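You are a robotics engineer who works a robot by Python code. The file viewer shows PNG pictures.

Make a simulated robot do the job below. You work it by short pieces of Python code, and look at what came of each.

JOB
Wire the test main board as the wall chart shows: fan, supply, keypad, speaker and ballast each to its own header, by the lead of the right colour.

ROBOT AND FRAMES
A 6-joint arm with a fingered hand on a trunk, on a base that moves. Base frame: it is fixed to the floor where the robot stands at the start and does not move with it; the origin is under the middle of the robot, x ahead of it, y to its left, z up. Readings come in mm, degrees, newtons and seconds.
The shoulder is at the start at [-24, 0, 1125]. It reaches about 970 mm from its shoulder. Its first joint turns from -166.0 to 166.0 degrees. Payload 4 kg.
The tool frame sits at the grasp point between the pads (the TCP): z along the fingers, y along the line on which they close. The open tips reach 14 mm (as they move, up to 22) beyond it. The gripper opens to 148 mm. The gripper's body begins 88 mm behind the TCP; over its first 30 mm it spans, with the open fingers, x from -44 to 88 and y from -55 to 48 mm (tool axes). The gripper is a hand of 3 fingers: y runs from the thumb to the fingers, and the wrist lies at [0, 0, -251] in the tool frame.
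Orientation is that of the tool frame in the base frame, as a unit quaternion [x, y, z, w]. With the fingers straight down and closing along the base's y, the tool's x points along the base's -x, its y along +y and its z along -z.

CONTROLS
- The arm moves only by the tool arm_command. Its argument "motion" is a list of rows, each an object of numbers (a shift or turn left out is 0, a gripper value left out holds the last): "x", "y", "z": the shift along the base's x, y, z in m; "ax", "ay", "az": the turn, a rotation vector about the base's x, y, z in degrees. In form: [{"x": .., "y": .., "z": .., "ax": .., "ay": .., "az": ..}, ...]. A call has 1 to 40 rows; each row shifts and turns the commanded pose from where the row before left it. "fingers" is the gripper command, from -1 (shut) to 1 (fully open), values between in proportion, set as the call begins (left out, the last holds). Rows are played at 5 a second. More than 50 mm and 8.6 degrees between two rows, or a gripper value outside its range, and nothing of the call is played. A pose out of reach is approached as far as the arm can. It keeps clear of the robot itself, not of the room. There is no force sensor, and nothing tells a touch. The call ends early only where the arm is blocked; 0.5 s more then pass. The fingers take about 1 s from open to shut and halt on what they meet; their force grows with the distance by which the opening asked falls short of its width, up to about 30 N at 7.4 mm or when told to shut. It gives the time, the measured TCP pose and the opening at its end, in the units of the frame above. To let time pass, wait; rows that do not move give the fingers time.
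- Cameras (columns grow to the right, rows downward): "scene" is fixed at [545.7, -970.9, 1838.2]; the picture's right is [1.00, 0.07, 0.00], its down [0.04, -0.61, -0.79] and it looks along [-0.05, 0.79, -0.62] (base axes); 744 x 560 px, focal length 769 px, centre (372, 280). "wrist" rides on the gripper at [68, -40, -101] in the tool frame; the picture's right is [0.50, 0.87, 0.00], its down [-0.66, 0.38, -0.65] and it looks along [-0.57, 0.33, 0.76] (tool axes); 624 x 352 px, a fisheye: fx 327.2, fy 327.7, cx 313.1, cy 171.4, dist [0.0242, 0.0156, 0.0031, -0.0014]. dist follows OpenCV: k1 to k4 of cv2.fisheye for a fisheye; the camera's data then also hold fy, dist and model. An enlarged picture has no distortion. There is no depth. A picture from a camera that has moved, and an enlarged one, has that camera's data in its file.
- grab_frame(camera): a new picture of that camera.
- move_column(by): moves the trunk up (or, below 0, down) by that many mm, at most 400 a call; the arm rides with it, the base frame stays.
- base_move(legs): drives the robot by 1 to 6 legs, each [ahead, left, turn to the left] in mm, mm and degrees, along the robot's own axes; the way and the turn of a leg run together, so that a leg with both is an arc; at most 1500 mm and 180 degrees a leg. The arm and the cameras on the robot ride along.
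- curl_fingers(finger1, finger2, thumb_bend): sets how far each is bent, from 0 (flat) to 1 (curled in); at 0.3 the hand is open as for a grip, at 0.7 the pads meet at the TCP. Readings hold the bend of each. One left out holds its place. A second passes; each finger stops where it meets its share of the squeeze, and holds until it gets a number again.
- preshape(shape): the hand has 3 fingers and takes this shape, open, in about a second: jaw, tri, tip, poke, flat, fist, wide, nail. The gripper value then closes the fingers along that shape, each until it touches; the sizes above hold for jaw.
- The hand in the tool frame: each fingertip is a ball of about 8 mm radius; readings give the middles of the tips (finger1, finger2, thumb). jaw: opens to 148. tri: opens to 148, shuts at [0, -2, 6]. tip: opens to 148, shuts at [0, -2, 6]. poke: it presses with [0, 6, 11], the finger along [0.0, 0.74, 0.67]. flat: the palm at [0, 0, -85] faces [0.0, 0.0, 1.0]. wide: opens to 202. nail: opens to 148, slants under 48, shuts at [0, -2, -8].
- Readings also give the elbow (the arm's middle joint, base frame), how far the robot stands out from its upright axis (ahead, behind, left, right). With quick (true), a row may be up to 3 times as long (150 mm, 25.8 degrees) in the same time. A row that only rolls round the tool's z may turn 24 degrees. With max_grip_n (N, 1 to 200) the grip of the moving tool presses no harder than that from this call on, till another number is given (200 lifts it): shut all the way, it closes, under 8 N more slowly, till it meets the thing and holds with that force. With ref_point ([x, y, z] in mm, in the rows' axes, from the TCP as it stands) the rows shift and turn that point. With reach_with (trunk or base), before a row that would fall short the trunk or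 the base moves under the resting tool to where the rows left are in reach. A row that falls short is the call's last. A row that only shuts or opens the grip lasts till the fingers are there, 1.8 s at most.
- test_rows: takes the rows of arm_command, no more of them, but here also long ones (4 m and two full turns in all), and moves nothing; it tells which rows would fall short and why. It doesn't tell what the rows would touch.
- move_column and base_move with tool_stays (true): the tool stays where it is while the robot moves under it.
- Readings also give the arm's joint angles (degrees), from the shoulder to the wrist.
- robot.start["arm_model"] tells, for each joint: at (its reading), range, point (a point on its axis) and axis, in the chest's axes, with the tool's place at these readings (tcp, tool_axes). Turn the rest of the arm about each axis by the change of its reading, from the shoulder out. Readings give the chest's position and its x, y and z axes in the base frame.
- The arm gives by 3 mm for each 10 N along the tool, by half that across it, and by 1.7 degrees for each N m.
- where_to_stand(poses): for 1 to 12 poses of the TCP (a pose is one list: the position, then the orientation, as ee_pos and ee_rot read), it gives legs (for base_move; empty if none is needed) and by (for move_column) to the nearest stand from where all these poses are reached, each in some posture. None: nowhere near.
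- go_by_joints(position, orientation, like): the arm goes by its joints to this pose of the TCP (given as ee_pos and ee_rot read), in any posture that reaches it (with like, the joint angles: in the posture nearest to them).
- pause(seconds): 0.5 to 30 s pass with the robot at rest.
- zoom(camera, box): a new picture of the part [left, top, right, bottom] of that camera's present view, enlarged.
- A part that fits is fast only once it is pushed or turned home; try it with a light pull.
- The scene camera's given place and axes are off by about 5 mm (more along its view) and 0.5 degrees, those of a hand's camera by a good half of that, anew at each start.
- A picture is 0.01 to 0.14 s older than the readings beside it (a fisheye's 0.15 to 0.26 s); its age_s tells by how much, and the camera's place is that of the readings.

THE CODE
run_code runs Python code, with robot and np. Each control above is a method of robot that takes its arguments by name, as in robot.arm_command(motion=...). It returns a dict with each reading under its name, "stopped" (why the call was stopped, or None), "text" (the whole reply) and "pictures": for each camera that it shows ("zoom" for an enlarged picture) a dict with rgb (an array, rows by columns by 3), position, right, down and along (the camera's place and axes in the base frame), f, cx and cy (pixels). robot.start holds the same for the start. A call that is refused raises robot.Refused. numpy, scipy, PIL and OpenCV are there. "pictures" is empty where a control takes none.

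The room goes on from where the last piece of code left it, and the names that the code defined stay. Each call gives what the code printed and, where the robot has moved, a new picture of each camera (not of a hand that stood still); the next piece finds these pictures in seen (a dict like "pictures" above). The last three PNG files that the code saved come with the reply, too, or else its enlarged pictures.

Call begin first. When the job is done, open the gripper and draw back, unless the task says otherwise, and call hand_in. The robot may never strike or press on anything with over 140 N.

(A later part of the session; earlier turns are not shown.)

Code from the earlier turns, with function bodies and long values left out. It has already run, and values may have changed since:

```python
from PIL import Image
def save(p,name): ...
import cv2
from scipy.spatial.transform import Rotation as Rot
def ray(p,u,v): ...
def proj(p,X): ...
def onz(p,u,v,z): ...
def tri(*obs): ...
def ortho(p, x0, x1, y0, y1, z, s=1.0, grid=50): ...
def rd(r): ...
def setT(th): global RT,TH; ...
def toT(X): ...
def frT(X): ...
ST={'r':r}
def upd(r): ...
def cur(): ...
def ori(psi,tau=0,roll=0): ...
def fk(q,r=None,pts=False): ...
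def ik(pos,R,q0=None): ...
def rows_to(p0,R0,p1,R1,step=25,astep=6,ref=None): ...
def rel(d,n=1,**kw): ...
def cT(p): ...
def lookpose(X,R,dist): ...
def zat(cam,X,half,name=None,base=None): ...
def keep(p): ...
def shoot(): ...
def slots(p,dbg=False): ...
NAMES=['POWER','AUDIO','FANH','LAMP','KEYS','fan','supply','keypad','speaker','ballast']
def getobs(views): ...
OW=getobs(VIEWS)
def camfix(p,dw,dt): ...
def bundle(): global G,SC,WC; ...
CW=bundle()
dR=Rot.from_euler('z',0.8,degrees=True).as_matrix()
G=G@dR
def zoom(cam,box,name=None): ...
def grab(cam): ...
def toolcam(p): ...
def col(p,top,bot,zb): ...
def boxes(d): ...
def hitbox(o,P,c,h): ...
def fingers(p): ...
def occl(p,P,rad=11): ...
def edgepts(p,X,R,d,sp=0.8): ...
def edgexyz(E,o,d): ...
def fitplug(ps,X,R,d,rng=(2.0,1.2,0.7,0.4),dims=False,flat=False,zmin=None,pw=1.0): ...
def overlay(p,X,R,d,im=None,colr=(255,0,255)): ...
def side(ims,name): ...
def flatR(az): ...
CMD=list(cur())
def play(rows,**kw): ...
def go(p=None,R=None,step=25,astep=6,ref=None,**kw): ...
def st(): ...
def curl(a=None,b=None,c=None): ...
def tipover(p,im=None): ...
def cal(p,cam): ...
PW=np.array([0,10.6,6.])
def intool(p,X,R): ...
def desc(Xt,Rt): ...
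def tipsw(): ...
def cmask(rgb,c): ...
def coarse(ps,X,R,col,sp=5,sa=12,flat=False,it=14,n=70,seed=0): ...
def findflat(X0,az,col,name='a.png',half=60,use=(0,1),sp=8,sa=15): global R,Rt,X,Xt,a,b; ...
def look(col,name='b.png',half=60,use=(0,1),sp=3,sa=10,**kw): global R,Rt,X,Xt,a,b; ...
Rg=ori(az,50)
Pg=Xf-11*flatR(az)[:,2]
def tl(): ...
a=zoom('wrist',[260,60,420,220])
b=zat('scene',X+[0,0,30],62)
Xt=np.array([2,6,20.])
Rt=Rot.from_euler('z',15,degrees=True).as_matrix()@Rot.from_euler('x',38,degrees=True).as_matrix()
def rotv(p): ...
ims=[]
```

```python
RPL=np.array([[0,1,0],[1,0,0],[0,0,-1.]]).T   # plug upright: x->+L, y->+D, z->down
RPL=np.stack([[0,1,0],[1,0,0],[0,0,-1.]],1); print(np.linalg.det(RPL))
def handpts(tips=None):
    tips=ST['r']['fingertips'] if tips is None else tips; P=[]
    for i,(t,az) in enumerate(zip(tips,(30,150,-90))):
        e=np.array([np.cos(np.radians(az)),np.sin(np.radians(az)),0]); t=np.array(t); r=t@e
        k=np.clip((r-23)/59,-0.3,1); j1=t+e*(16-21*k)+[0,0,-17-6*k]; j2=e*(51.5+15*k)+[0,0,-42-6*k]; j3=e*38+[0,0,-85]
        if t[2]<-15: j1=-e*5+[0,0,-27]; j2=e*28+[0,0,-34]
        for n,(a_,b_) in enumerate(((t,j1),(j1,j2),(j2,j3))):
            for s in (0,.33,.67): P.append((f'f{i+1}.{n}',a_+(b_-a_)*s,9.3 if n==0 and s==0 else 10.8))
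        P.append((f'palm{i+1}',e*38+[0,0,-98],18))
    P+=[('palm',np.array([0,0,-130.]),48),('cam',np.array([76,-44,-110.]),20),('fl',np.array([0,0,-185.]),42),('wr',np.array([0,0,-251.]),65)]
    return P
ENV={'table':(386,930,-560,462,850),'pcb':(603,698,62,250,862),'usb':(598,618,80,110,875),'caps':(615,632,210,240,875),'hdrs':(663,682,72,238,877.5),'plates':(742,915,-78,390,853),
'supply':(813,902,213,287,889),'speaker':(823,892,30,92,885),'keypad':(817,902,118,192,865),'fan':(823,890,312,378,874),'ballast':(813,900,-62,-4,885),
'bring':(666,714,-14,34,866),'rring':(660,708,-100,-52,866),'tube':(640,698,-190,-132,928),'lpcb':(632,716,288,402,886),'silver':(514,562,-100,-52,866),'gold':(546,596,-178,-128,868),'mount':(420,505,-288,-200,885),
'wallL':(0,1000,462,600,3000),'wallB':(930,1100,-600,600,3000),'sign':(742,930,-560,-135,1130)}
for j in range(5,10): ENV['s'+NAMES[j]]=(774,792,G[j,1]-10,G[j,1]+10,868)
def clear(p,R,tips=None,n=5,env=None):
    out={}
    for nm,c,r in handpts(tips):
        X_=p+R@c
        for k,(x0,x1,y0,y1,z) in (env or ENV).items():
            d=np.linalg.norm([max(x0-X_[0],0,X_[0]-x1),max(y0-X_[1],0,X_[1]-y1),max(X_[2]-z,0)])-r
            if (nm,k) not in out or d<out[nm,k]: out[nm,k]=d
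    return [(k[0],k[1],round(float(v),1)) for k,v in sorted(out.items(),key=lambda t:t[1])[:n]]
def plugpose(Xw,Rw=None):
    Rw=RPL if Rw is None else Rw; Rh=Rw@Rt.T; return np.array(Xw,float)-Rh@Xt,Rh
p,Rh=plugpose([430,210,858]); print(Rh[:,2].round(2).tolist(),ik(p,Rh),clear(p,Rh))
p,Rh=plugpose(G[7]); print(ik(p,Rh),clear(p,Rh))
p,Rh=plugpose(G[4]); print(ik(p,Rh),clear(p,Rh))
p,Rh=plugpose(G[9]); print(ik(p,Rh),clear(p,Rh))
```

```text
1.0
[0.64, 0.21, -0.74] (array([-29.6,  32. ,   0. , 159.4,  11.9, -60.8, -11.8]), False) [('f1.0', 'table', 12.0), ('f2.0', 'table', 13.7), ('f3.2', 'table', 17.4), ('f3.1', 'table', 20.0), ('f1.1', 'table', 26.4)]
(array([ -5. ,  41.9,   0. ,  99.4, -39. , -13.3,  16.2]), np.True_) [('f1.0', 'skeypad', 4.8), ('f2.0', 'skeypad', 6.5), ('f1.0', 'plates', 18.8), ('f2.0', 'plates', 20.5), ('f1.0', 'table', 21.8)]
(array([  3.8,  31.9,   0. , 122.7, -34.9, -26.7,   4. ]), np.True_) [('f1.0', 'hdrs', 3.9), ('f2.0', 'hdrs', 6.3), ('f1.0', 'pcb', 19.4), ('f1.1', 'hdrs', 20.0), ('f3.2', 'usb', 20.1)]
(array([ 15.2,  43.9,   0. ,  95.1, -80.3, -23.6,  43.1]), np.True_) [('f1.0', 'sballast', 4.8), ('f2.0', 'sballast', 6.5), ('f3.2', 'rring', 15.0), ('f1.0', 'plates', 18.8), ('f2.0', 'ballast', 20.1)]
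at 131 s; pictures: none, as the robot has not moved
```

```python
r=upd(robot.move_column(by=-120,tool_stays=True)); print(r['text']); print(toT(r['chest position']))
```

```text
t: 133.1
ee_pos: [377.5, 396.3, 956.3]
ee_rot: [0.538, 0.843, 0.001, 0.001]
gripper_width: 37.2
shape: fingers
bend: [0.61, 0.65, 1.0]
fingertips: [[15.8, 18.0, 9.1], [-14.4, 10.5, 5.8], [0.2, 27.8, -40.2]]
joint angles: [-21.1, 6.6, 0.0, 103.7, -4.7, 59.2, 23.0]
elbow: [165.3, 162.9, 1349.7]
trunk travel left (down, up): [-155.0, 162.0]
robot x, y, heading: [76.7, 95.5, 24.7]
stands out: [454.0, 315.0, 337.0, 260.0]
chest position: [15.7, 63.8, 1011.6]
chest axes: [[0.8916, 0.4091, -0.1944], [-0.417, 0.9089, 0.0], [0.1766, 0.081, 0.9809]]
[  41.2   51.2 1011.6]
at 133 s; pictures: scene, wrist
```

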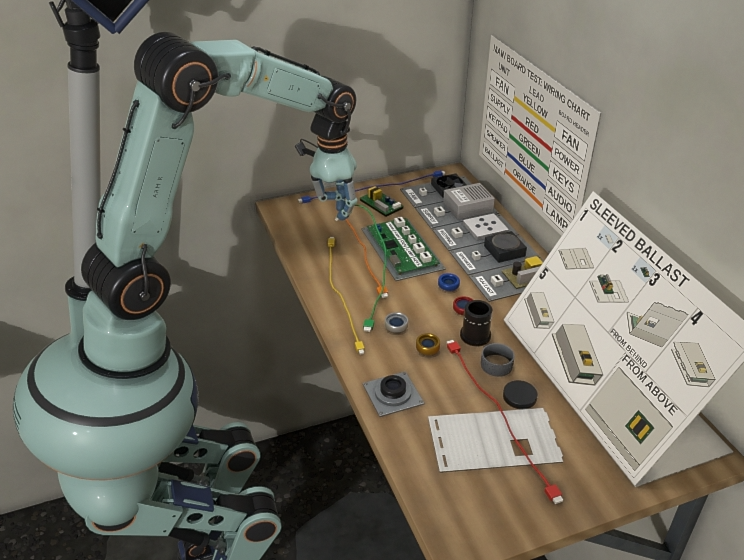

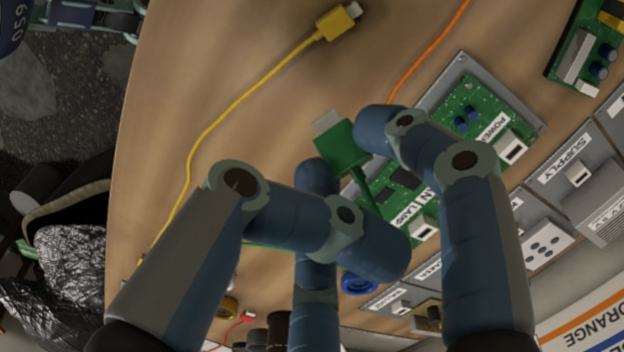

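```python
r=upd(robot.move_column(by=-110,tool_stays=True)); print(toT(r['chest position']),r['stands out'],r['joint angles'],r['stopped'])
def chk():
    for nm,(p,Rh),q0 in [('t',plugpose([520,270,858]),0),('keypad',plugpose(G[7]),0),('KEYS',plugpose(G[4]),0),('ballast',plugpose(G[9]),0),('fan',plugpose(G[5]),0),
        ('i672',(np.array([672,155,890.]),ori(180,-42)),0),('i783',(np.array([783,344,880.]),ori(180,-42)),0),('p180',(np.array([520,160,870.]),ori(180,50)),0),('p180',(np.array([520,350,870.]),ori(170,50)),0),('p90',(np.array([570,380,870.]),ori(90,50)),90),('p-90',(np.array([450,-100,870.]),ori(-90,50)),-90)]:
        print(nm,*ik(p,Rh,[0,10,0,100,q0*0.5,50,0]))
chk(); st()
```

```text
[ 60.   51.3 898.2] [451.0, 314.0, 337.0, 260.0] [-24.4, -3.0, 0.0, 94.0, -5.9, 76.4, 24.9] None
t [ -38.   -13.5    0.   136.3  101.1  -19.4 -105. ] True
keypad [ -5.9  12.9   0.   94.5  23.3  18.8 -44.1] True
KEYS [  4.2  -2.9   0.  116.4  52.3  19.8 -78.5] True
ballast [ 17.1  15.9   0.   90.3  51.4  33.8 -82.4] True
fan [-27.3  21.2   0.   82.7 -26.7  23.5  15. ] True
i672 [-16.5   0.3   0.  112.  -46.4  18.6  54.1] True
i783 [-32.3  27.5   0.   72.1 -45.   38.4  57.4] True
p180 [-11.2  32.8   0.   65.3   7.1 117.6  12.1] False
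p180 [-25.4  42.7   0.   48.   24.3 117.3  39.8] False
p90 [-17.9  13.4   0.  100.5  58.5  53.3  69.4] True
p-90 [ -7.7  -4.5   0.  127.2 -57.5  67.6 -47.6] True
t 135.2 p [509.4 199.2 957.4] -cmd [ 0.  -0.8  1.4] [-0.  -0.2 -0.1] q [-24.4, -3.0, 0.0, 94.0, -5.9, 76.4, 24.9] tips [[15.8, 18.0, 9.1], [-14.4, 10.5, 5.8], [0.2, 27.8, -40.2]] [0.61, 0.65, 1.0]
at 135 s; pictures: scene, wrist
```

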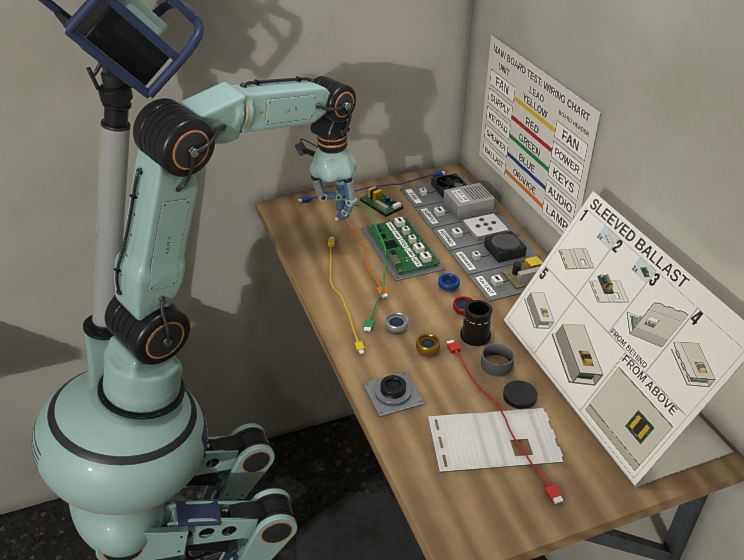

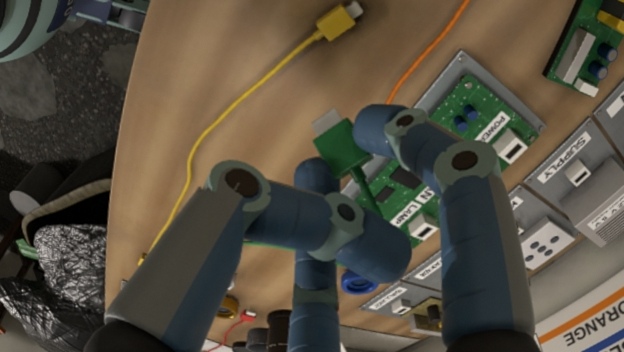

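```python
go([490,230,940],ori(140,15),ref=PW); go([450,250,900],ori(100,40),ref=PW); tl()
Rw=flatR(110); 
if (CMD[1]@Rt)[2,1]>0: print('flip')
p,Rh=plugpose([425,275,858],Rw); print(ik(p,Rh),clear(p,Rh))
go(p+[0,0,15],Rh); tl()
look('green',use=(0,),sp=2,sa=6)
```

```text
900.0 [ 1.7  0.4 -0.6] [[15.8, 18.0, 9.1], [-14.4, 10.5, 5.8], [0.2, 27.8, -40.2]] [892.2 899.7] [0.61, 0.65, 1.0]
(array([ -4.1,  -7.3,   0. , 129.6,  58.6,  62.3,  16.4]), np.True_) [('f2.1', 'table', -3.6), ('f2.0', 'table', -3.0), ('f1.0', 'table', 6.3), ('f2.2', 'table', 6.6), ('f1.1', 'table', 16.8)]
880.2 [0.3 1.1 0.3] [[15.8, 18.0, 9.1], [-14.4, 10.5, 5.8], [0.2, 27.8, -40.2]] [880.9 874.4] [0.61, 0.65, 1.0]
plug [424.5 276.  871.8] nose [-0.309, 0.951, -0.015] wid [0.95, 0.308, -0.048] (94, 0.081)
plug in tool [ 0.3  8.1 22.1] alpha 40.4 nose x 9.4 width [0.858, 0.469, 0.212]
  tip in plug [ 15.2  -9.7 -13.6]
  tip in plug [-14.9  -1.6 -16.2]
  tip in plug [ -4.  -26.9 -59.4]
at 141 s; pictures: scene, wrist, b.png
```

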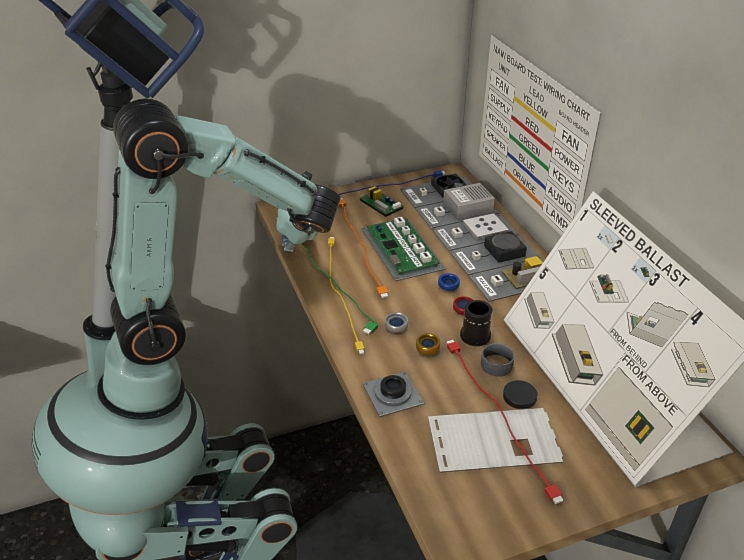

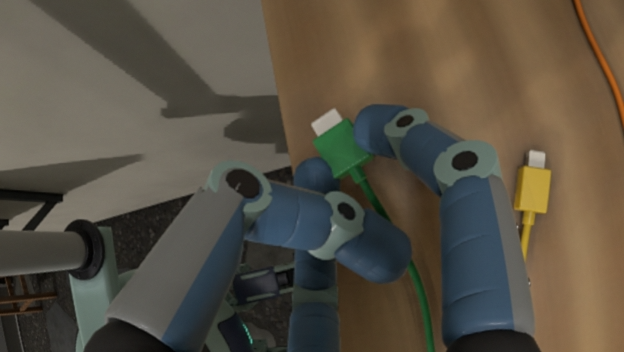

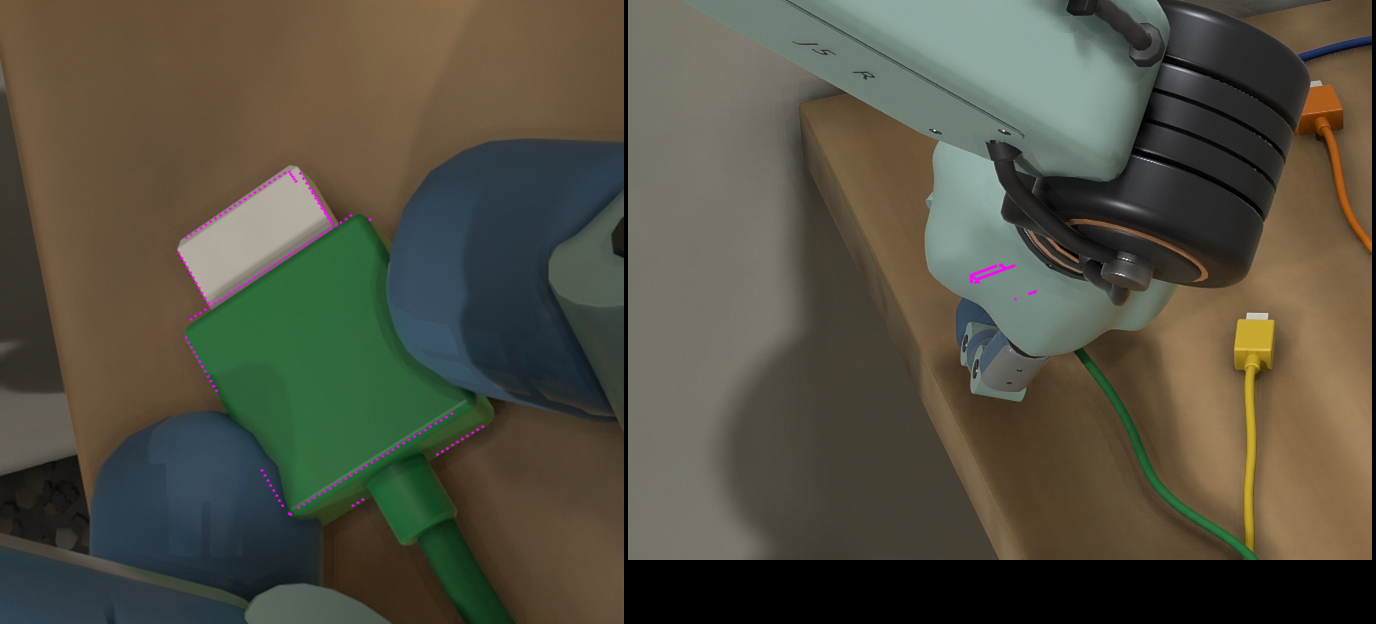

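```python
rel([18,0,-5],3); tl()
ims=[]
for bb in (0.66,0.68,0.71):
    curl(bb,bb); tl(); upd(robot.pause(seconds=1)); tl()
    ims.append(zoom('wrist',[280,80,400,200])['rgb'][::2,::2])
side(ims,'a.png')
```

```text
875.2 [ 0.5 -0.7 -0.2] [[15.8, 18.0, 9.1], [-14.4, 10.5, 5.8], [0.2, 27.8, -40.2]] [875.4 868.9] [0.61, 0.65, 0.99]
875.2 [ 0.5 -0.7 -0.2] [[13.0, -2.3, 2.5], [-9.1, 8.6, 4.6], [-0.2, 28.5, -38.3]] [891.1 873.2] [0.7, 0.68, 1.0]
875.2 [ 0.6 -0.8 -0.2] [[13.0, -2.3, 2.5], [-12.9, 7.6, 5.8], [-0.2, 28.5, -38.3]] [891.1 871.3] [0.7, 0.66, 1.0]
875.2 [ 0.6 -0.8 -0.2] [[10.5, 4.3, 5.4], [-9.6, 5.4, 6.1], [0.2, 27.7, -39.1]] [884. 874.] [0.68, 0.68, 1.0]
875.2 [ 0.6 -0.8 -0.2] [[10.5, 4.3, 5.4], [-9.6, 5.4, 6.1], [0.2, 27.7, -39.1]] [884. 874.] [0.68, 0.68, 1.0]
875.2 [ 0.6 -0.8 -0.2] [[7.5, 4.6, 4.6], [-7.1, 4.0, 5.1], [0.2, 27.7, -39.1]] [883.  876.6] [0.7, 0.7, 1.0]
875.2 [ 0.6 -0.8 -0.2] [[7.5, 4.6, 4.6], [-7.1, 4.0, 5.1], [0.2, 27.7, -39.1]] [883.  876.6] [0.7, 0.7, 1.0]
at 148 s; pictures: scene, wrist, a.png
```

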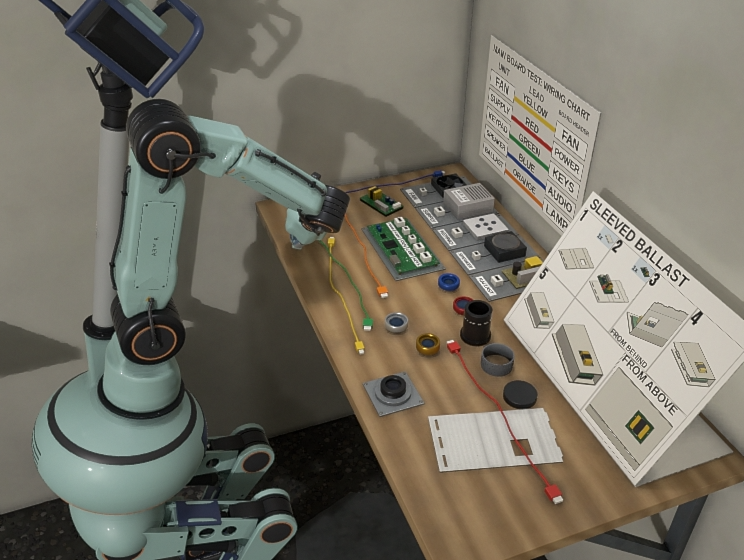

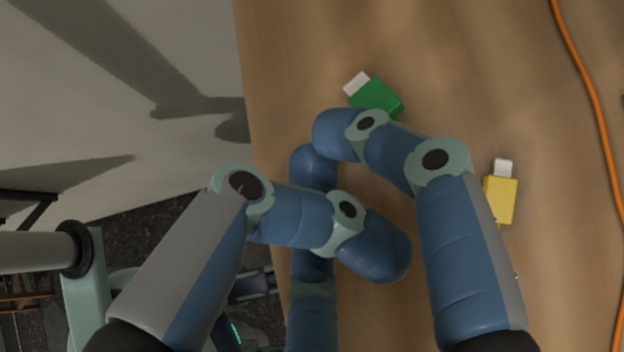

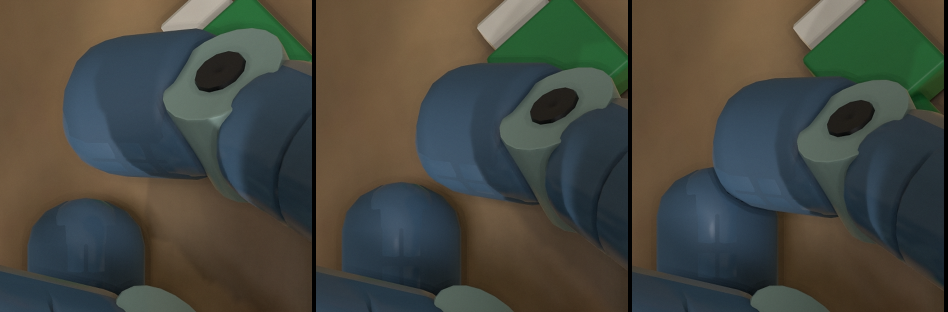

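```python
w=grab('wrist'); X0=onz(w,365,87,858); X1=onz(w,390,108,858); print(X0,X1)
az0=np.degrees(np.arctan2(*(X0-X1)[1::-1])); print(az0)
rel([0,0,15],2); curl(0.6,0.6,0.45)
go([X0[0],X0[1]-25,900],ori(az0,30),ref=PW)
Xf,az=findflat(X0,az0,'green',use=(0,),sp=4,sa=10)
```

```text
[461.7 294.9 858. ] [470.5 281.2 858. ]
122.66831041674038
flat [458.9 293.5 855. ] az 115.7 (104, 0.043)
at 152 s; pictures: scene, wrist, a.png
```

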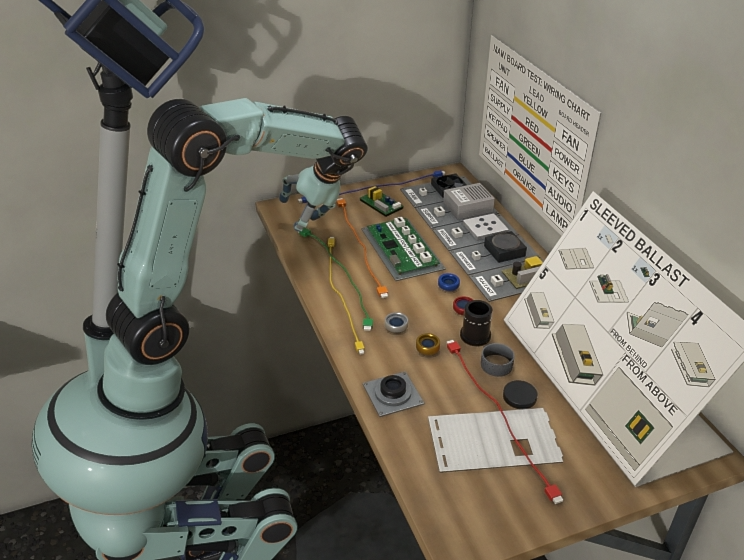

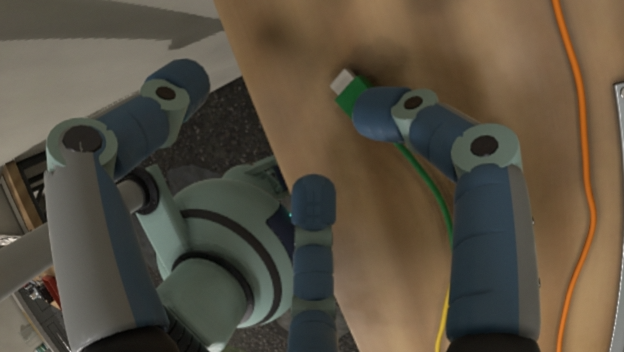

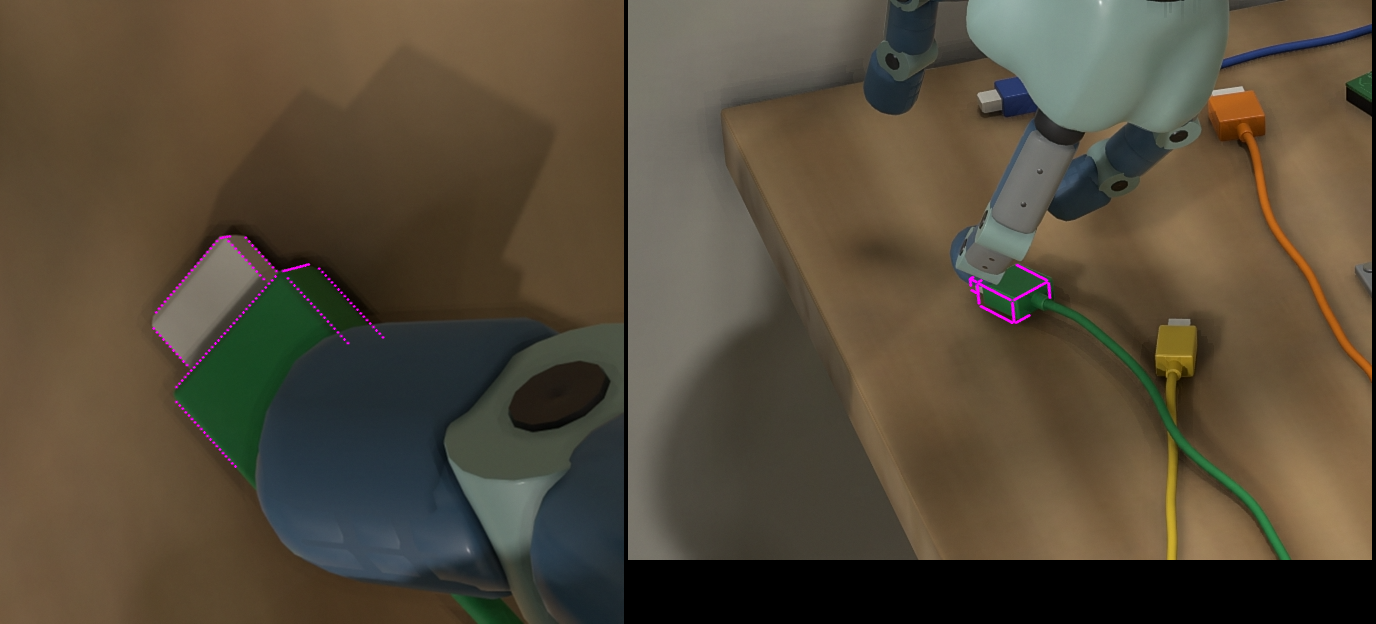

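```python
def lat():
    t=ST['r']['fingertips']; return [round(t[0][0]*.5-t[0][1]*.866,1),round(-t[1][0]*.5-t[1][1]*.866,1)]
def tl(s=''): print(s,round((CMD[0]+CMD[1]@PW)[2],1),cur()[0]-CMD[0],ST['r']['fingertips'],'zw',tipsw()[:2,2],'lat',lat())
PW=np.array([0,9.3,6.])
def setgrip(n): play([{}],max_grip_n=n)
def down(Xf,az,col,beta=50,back=11,z=858.0,b0=0.612,refit=True):
    global Rg,Pg,Xt,Rt
    Rg=ori(az,beta); Pg=Xf-back*flatR(az)[:,2]; Pg[2]=z
    go(Pg+[0,0,11],Rg,ref=PW,step=12)
    if refit:
        Xf,az=findflat(Xf,az,col,use=(0,),sp=1.5,sa=3); Rg=ori(az,beta); Pg=Xf-back*flatR(az)[:,2]; Pg[2]=z
    go(Pg+[0,0,5],Rg,ref=PW,step=6); curl(b0,b0); go(Pg,Rg,ref=PW,step=3); tl('down')
    Xt,Rt=intool(grab('wrist'),Xf,flatR(az))
setgrip(6)
down(Xf,az,'green')
curl(0.7,0.7); tl('curl')
upd(robot.pause(seconds=1)); tl('wait')
ims=[zoom('wrist',[280,80,400,200])['rgb'][::2,::2]]
for k in range(4):
    rel([0,0,3],2); tl(); 
    if k%2: ims.append(zoom('wrist',[280,80,400,200])['rgb'][::2,::2])
upd(robot.pause(seconds=1)); tl('wait'); ims.append(zoom('wrist',[280,80,400,200])['rgb'][::2,::2])
side(ims,'b.png')
```

```text
flat [458.6 294.5 855. ] az 115.2 (122, 0.068)
down 858.0 [ 0.8 -0.9  1. ] [[21.5, 10.9, 5.9], [-21.8, 11.0, 5.8], [-0.8, -54.2, 5.8]] zw [857.9 857.8] lat [1.3, 1.4]
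curl 858.0 [ 0.8 -0.8  1.1] [[18.9, 9.7, 6.7], [-19.7, 9.6, 6.6], [-0.8, -54.2, 5.8]] zw [858.4 858.5] lat [1.0, 1.5]
wait 858.0 [ 0.8 -0.8  1.1] [[18.9, 9.7, 6.7], [-19.7, 9.6, 6.6], [-0.8, -54.2, 5.8]] zw [858.4 858.5] lat [1.0, 1.5]
 861.0 [0.1 0.9 0.3] [[18.1, 11.3, 8.6], [-18.8, 12.6, 7.4], [-0.8, -54.2, 5.8]] zw [858.1 857.9] lat [-0.7, -1.5]
 864.0 [ 1.  -0.7 -1.3] [[15.9, 12.1, 9.5], [-15.8, 13.5, 7.1], [-0.8, -54.2, 5.8]] zw [858.3 858.8] lat [-2.5, -3.8]
 867.0 [ 0.5 -0.9 -1.2] [[15.9, 12.1, 9.5], [-15.8, 14.7, 7.7], [-0.8, -54.2, 5.8]] zw [861.4 860.6] lat [-2.5, -4.8]
 870.0 [-0.4  0.1  0.3] [[15.9, 12.1, 9.5], [-15.8, 14.7, 7.7], [-0.8, -54.2, 5.8]] zw [865.9 865.1] lat [-2.5, -4.8]
wait 870.0 [-0.3  0.1  0.1] [[15.9, 12.1, 9.5], [-15.8, 14.7, 7.7], [-0.8, -54.2, 5.8]] zw [865.7 864.9] lat [-2.5, -4.8]
at 162 s; pictures: scene, wrist, a.png, b.png
```

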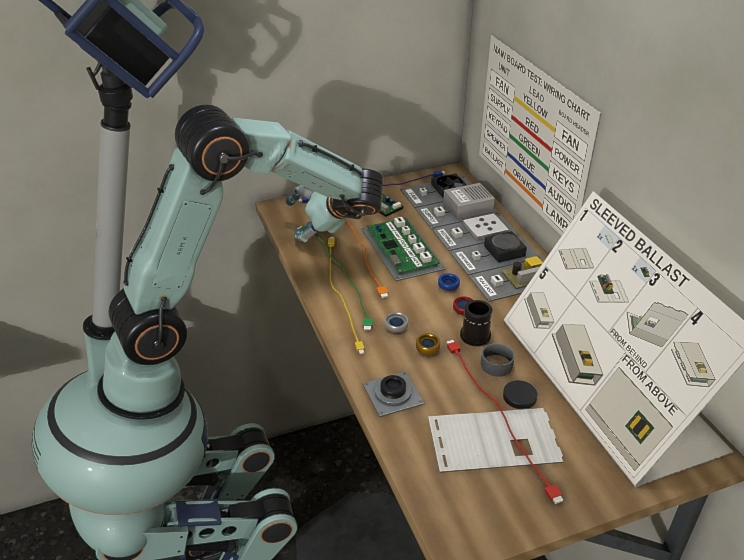

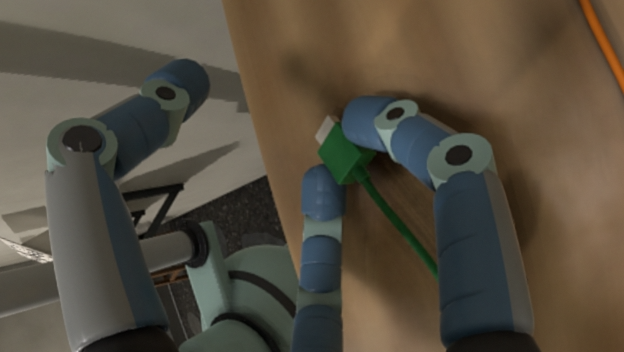

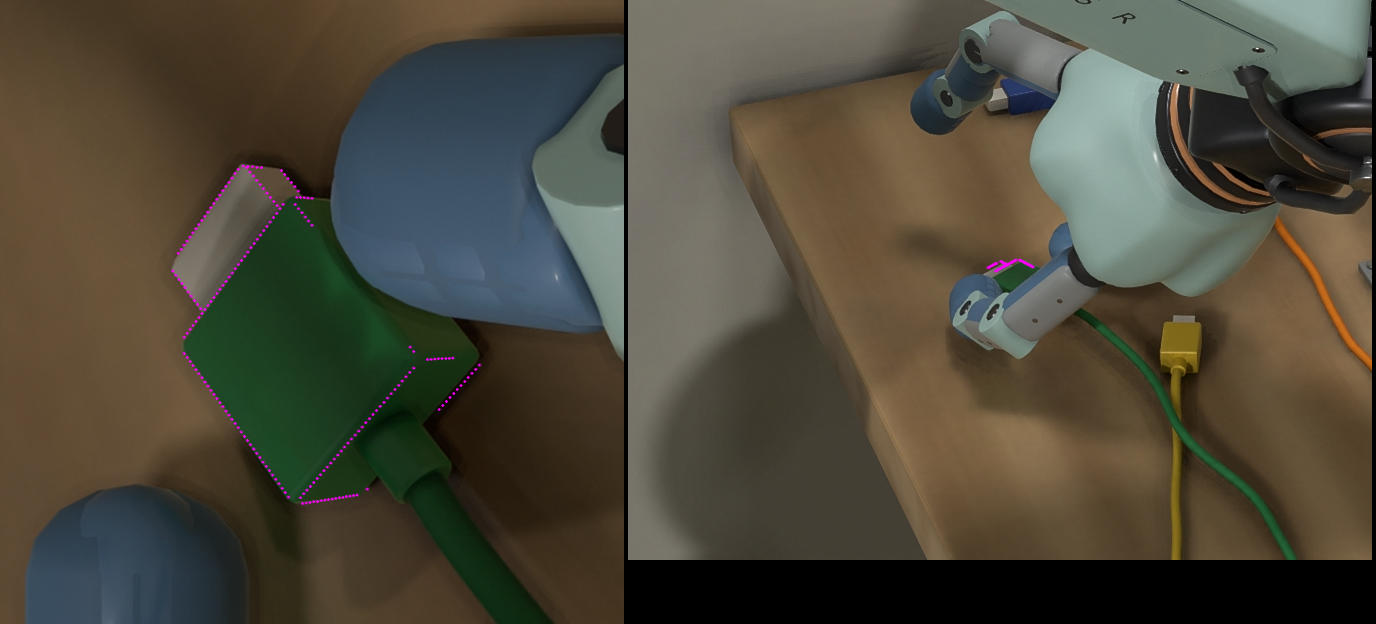

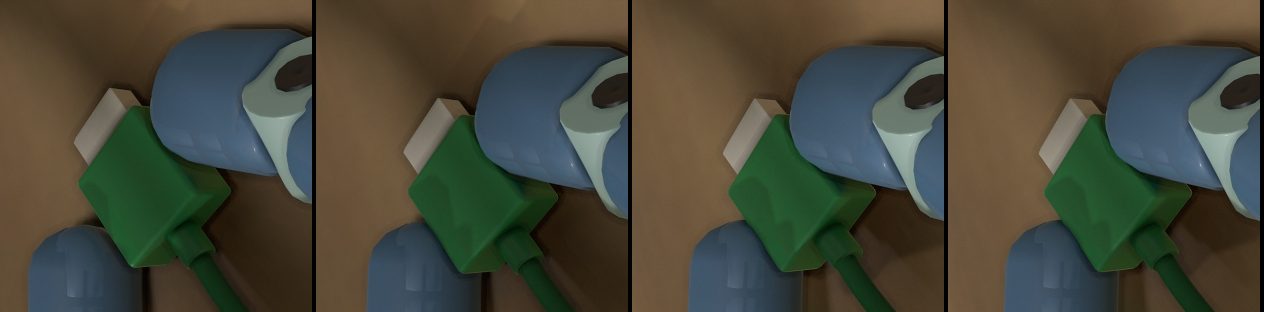

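```python
rel([0,0,20],4); tl()
Xt,Rt=intool(a,Xf,flatR(az)); Xt=np.array([0,6,17.])
look('green',use=(0,),sp=2,sa=6)
```

```text
890.0 [-0.3 -1.  -0.4] [[15.9, 12.1, 9.5], [-15.8, 14.7, 7.7], [-0.8, -54.2, 5.8]] zw [885.2 884.4] lat [-2.5, -4.8]
plug [457.8 293.4 881.1] nose [-0.452, 0.889, -0.074] wid [0.888, 0.456, 0.057] (103, 0.064)
plug in tool [-1.   9.2 19.8] alpha 35.9 nose x -1.8 width [0.998, -0.066, -0.008]
  tip in plug [ 16.7  -2.7 -10.5]
  tip in plug [-15.1  -3.5 -12.5]
  tip in plug [  4.4 -59.4  25.9]
at 163 s; pictures: scene, wrist, b.png
```

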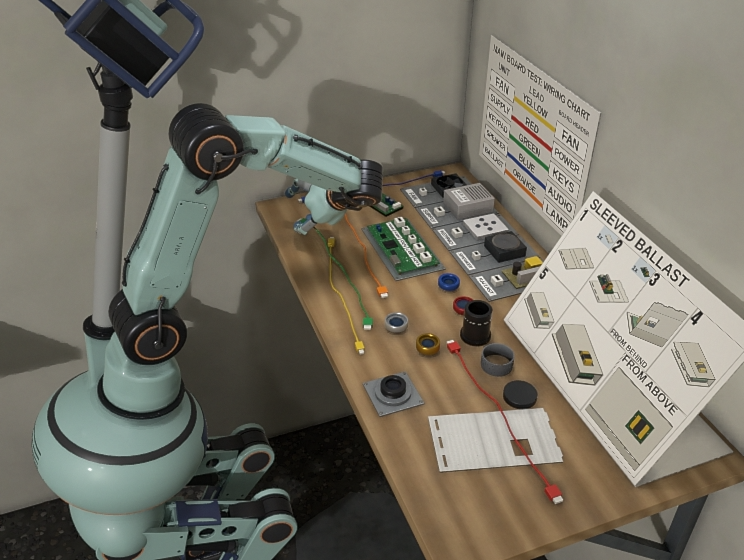

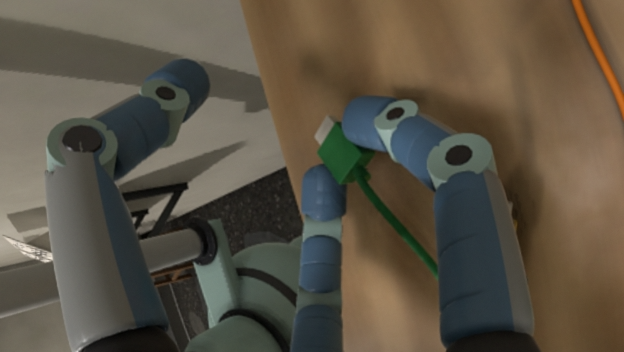

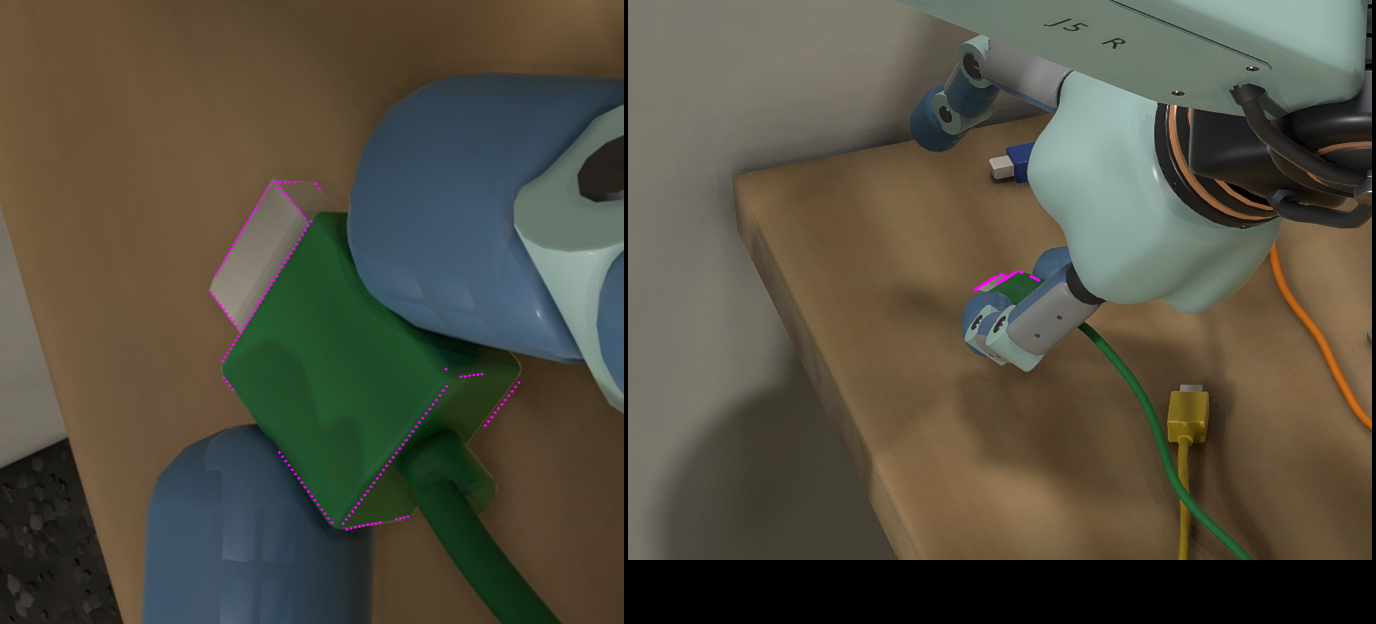

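```python
rel([0,0,-18],4); tl()
ims=[]
for n in (9,13,18,25):
    setgrip(n); upd(robot.pause(seconds=1)); tl(str(n)); ims.append(zoom('wrist',[280,80,400,200])['rgb'][::2,::2])
side(ims,'b.png')
```

```text
872.0 [0.2 0.7 0.2] [[15.9, 12.1, 9.5], [-15.8, 14.7, 7.7], [-0.8, -54.2, 5.8]] zw [867.8 867. ] lat [-2.5, -4.8]
9 872.0 [0.  0.7 0.4] [[17.1, 14.2, 10.0], [-15.4, 16.4, 8.6], [-0.8, -54.2, 5.8]] zw [866.1 865.3] lat [-3.7, -6.5]
13 872.0 [0.  0.7 0.4] [[17.3, 15.0, 10.4], [-14.9, 18.1, 9.0], [-0.8, -54.2, 5.8]] zw [865.2 863.8] lat [-4.3, -8.2]
18 872.0 [0.  0.7 0.4] [[17.0, 15.5, 10.7], [-14.6, 20.9, 9.9], [-0.8, -54.2, 5.8]] zw [864.7 861. ] lat [-4.9, -10.8]
25 872.0 [0.1 0.6 0.6] [[16.9, 16.8, 11.6], [-13.9, 21.2, 11.1], [-0.8, -54.2, 5.8]] zw [863.3 860.2] lat [-6.1, -11.4]
at 171 s; pictures: scene, wrist, b.png
```

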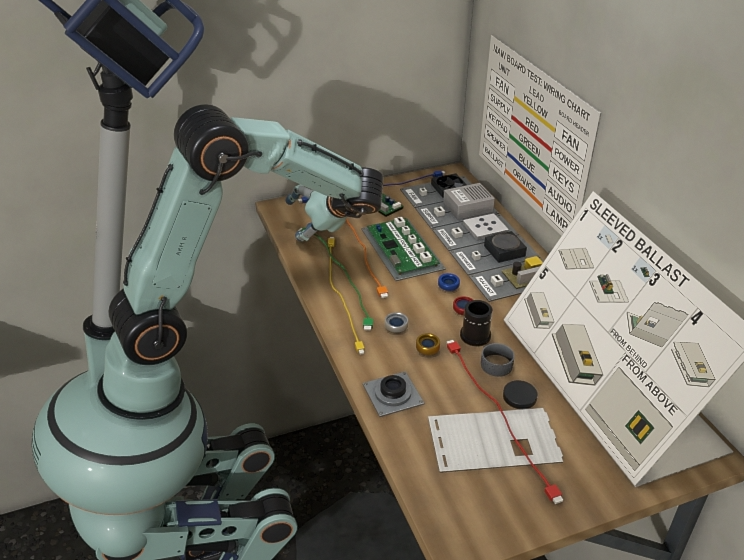

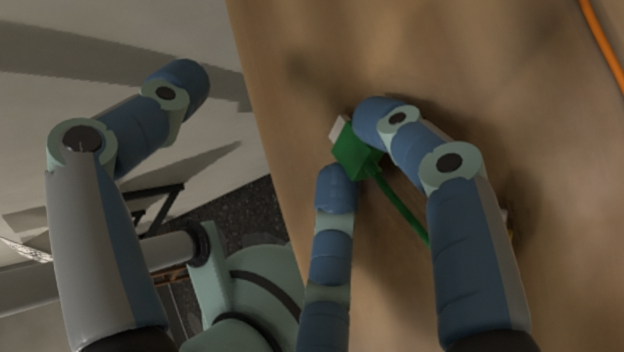

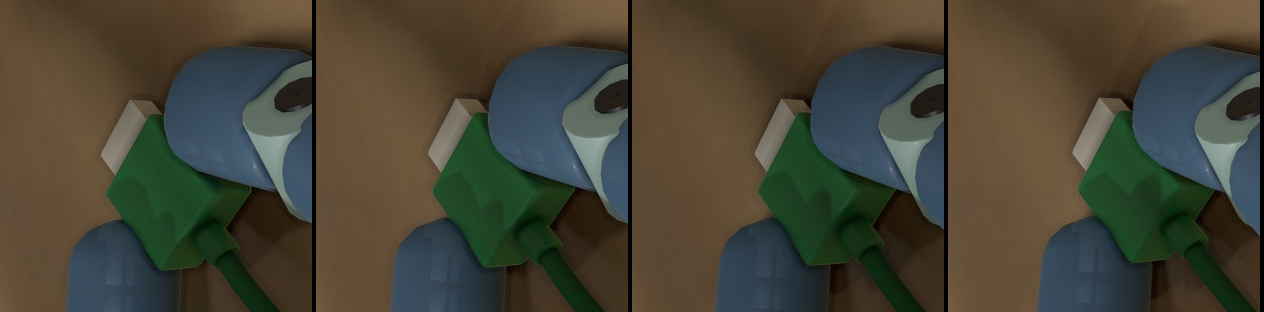

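```python
setgrip(6); rel([0,0,-5],2); curl(0.6,0.6); tl(); rel([0,0,60],3)
go([520,230,980],ori(120,0),ref=PW)
s=grab('scene'); 
def top(name='a.png',z=853):
    s=zoom('scene',[240,150,580,400]); Image.fromarray(ortho(s,370,940,-250,470,z,1.5)).save(name); return s
s=top()
```

```text
867.0 [-1.8  0.6 -0.4] [[20.7, 13.0, 13.2], [-14.7, 17.5, 9.3], [-0.8, -54.2, 5.8]] zw [859.2 858.2] lat [-0.9, -7.8]
at 177 s; pictures: scene, wrist, a.png
```

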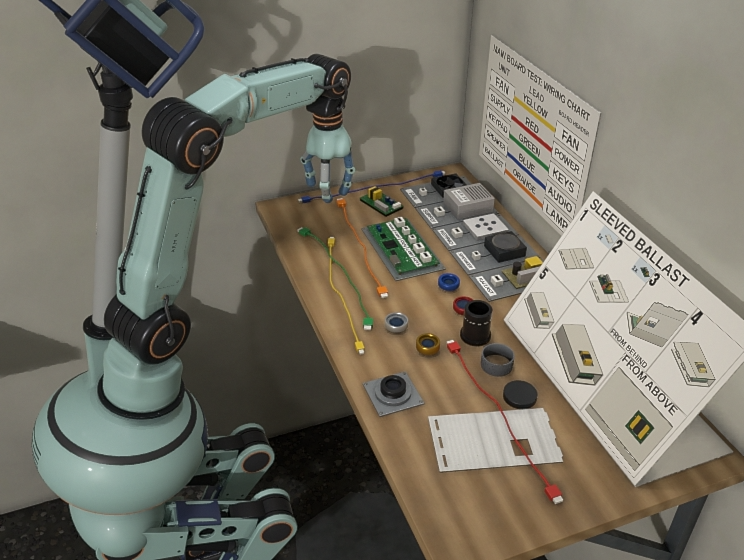

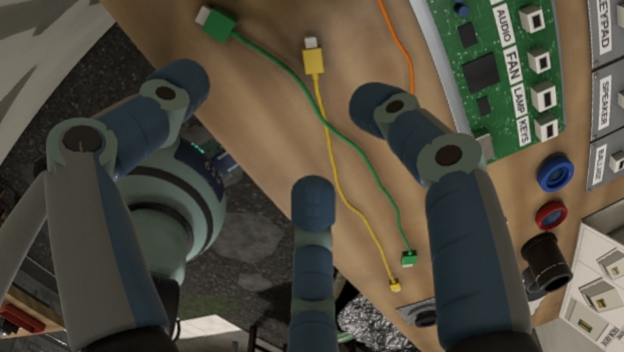

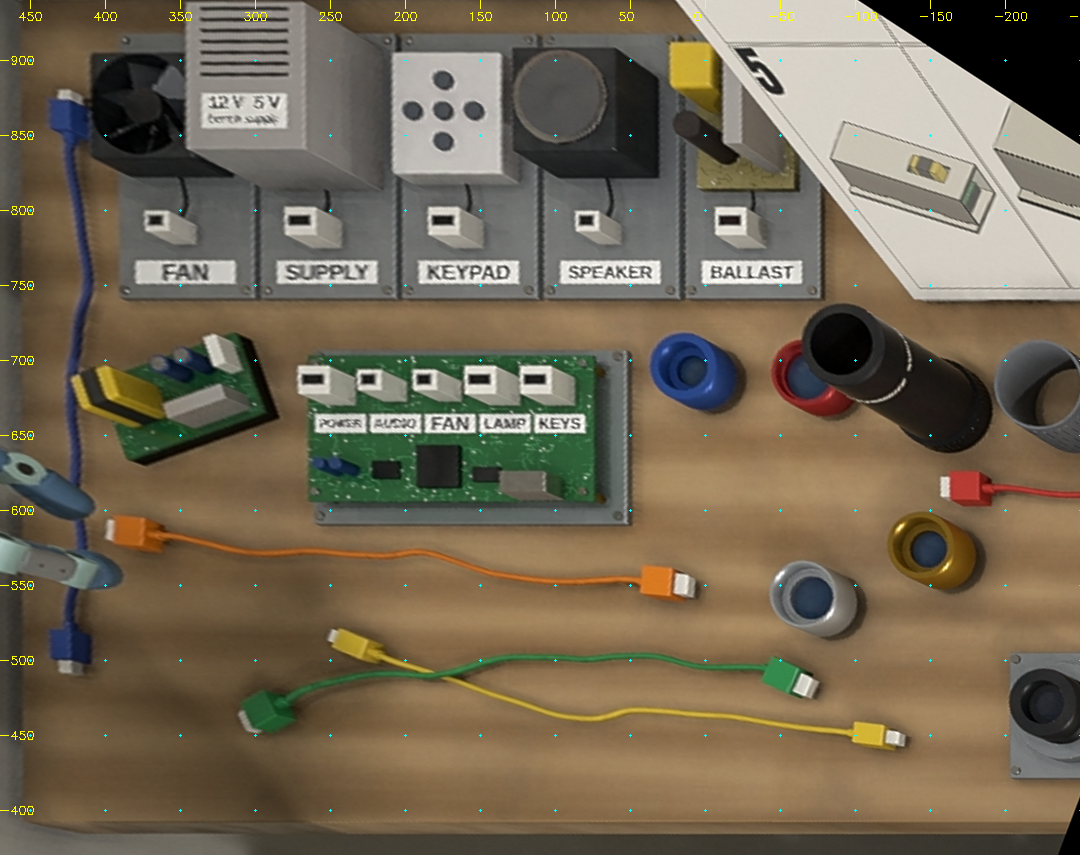

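```python
def reset(b0=0.6,th=0.45):
    upd(robot.preshape(shape='jaw')); play([{}]*2,fingers=-0.3); curl(b0,b0,th); curl(b0,b0,th); tl('reset')
reset()
ENV.pop('lpcb'); ENV.update({'lpcb':(640,712,290,395,859),'ltraf':(648,678,356,388,886),'lblock':(648,672,298,345,874),'lcaps':(675,705,295,345,876)})
def check(p,R,**k): print('ik',*ik(p,R),clear(p,R,**k))
Rg=ori(87,50); Pg=np.array([584.5,374,858]); check(Pg-Rg@PW,Rg,n=8)
go([575,340,915],ori(87,35),ref=PW)
Xf,az=findflat([585,385],87,'orange',use=(0,),sp=4,sa=8)
```

```text
reset 980.0 [-0.3  0.1 -0.1] [[22.5, 14.3, 5.7], [-23.1, 12.6, 6.5], [-0.1, -54.0, 6.6]] zw [980.3 979.5] lat [-1.1, 0.6]
ik [-17.2  13.9   0.   99.9  59.3  51.8  70.5] True [('f1.0', 'table', -4.9), ('f2.0', 'table', -4.1), ('f1.1', 'table', -0.9), ('f2.1', 'table', -0.2), ('f1.1', 'lpcb', 8.7), ('f1.2', 'lblock', 10.0), ('f1.2', 'lpcb', 10.5), ('f1.1', 'lblock', 12.8)]
flat [582.6 385.2 854.9] az 83.8 (184, 0.072)
at 185 s; pictures: scene, wrist, a.png
```

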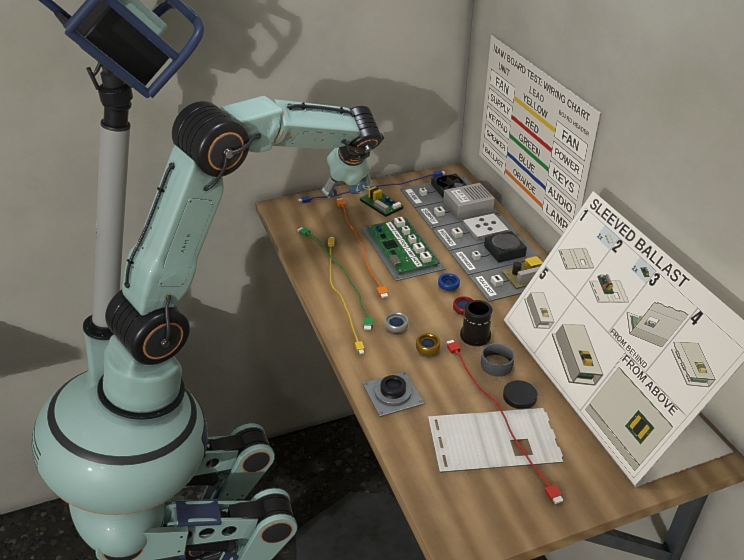

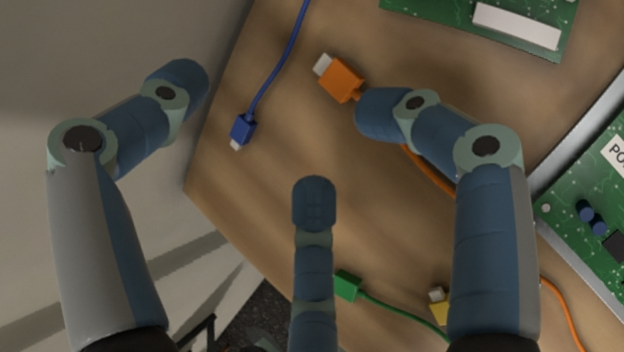

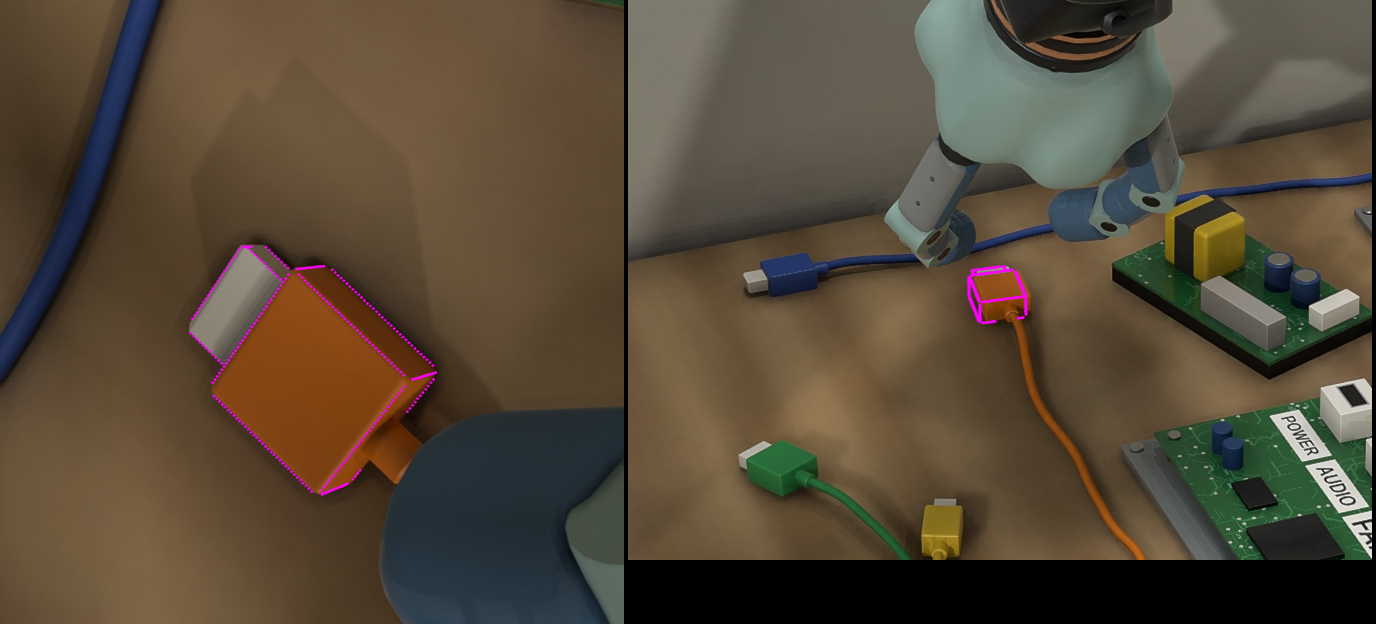

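```python
def pinch(col,n=6,steps=4):
    global Xt,Rt
    setgrip(n); curl(0.7,0.7); tl('curl')
    for k in range(steps):
        rel([0,0,2.5],2); tl()
    rel([0,0,10],3); tl()
    t=np.array(ST['r']['fingertips'][:2]).mean(0); Xt=t+Rt@[0,3,BACK]
    look(col,use=(0,),sp=2,sa=7)
BACK=13
down(Xf,az,'orange',back=BACK); pinch('orange')
```

```text
flat [583.  385.  855.3] az 83.9 (122, 0.056)
down 858.0 [-0.1 -0.9 -0.2] [[21.4, 9.7, 5.8], [-20.8, 10.4, 5.7], [-0.1, -54.0, 6.6]] zw [857.7 857.2] lat [2.3, 1.4]
curl 858.0 [-0.5 -0.8  0.3] [[20.0, 9.1, 5.9], [-18.1, 9.1, 6.3], [-0.1, -54.0, 6.6]] zw [858.6 858.3] lat [2.1, 1.2]
 860.5 [-1.2 -0.6 -2.4] [[21.5, 10.3, 6.2], [-18.7, 10.3, 7.3], [-0.1, -54.0, 6.6]] zw [857.3 856.5] lat [1.8, 0.4]
 863.0 [-1.3  0.  -1.2] [[20.2, 9.4, 6.5], [-17.9, 10.7, 5.9], [-0.1, -54.0, 6.6]] zw [861.4 860.8] lat [2.0, -0.3]
 865.5 [-0.6  0.3 -2.1] [[20.2, 9.4, 6.5], [-17.9, 10.7, 5.9], [-0.1, -54.0, 6.6]] zw [863.  862.4] lat [2.0, -0.3]
 868.0 [-0.5 -0.6 -0.3] [[20.2, 9.4, 6.5], [-17.9, 10.7, 5.9], [-0.1, -54.0, 6.6]] zw [867.3 866.7] lat [2.0, -0.3]
 878.0 [-0.9 -0.6 -1. ] [[18.9, 9.4, 6.1], [-17.9, 10.7, 5.9], [-0.1, -54.0, 6.6]] zw [876.9 876. ] lat [1.3, -0.3]
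plug [585.3 381.8 860.2] nose [0.105, 0.994, 0.037] wid [0.994, -0.104, -0.044] (52, 0.049)
plug in tool [ 3.  16.3 25. ] alpha 42.2 nose x 0.1 width [0.999, 0.033, 0.028]
  tip in plug [ 15.1 -18.5  -9.4]
  tip in plug [-21.6 -16.  -10.4]
  tip in plug [ -6.  -64.2  33.6]
at 194 s; pictures: scene, wrist, a.png, b.png
```

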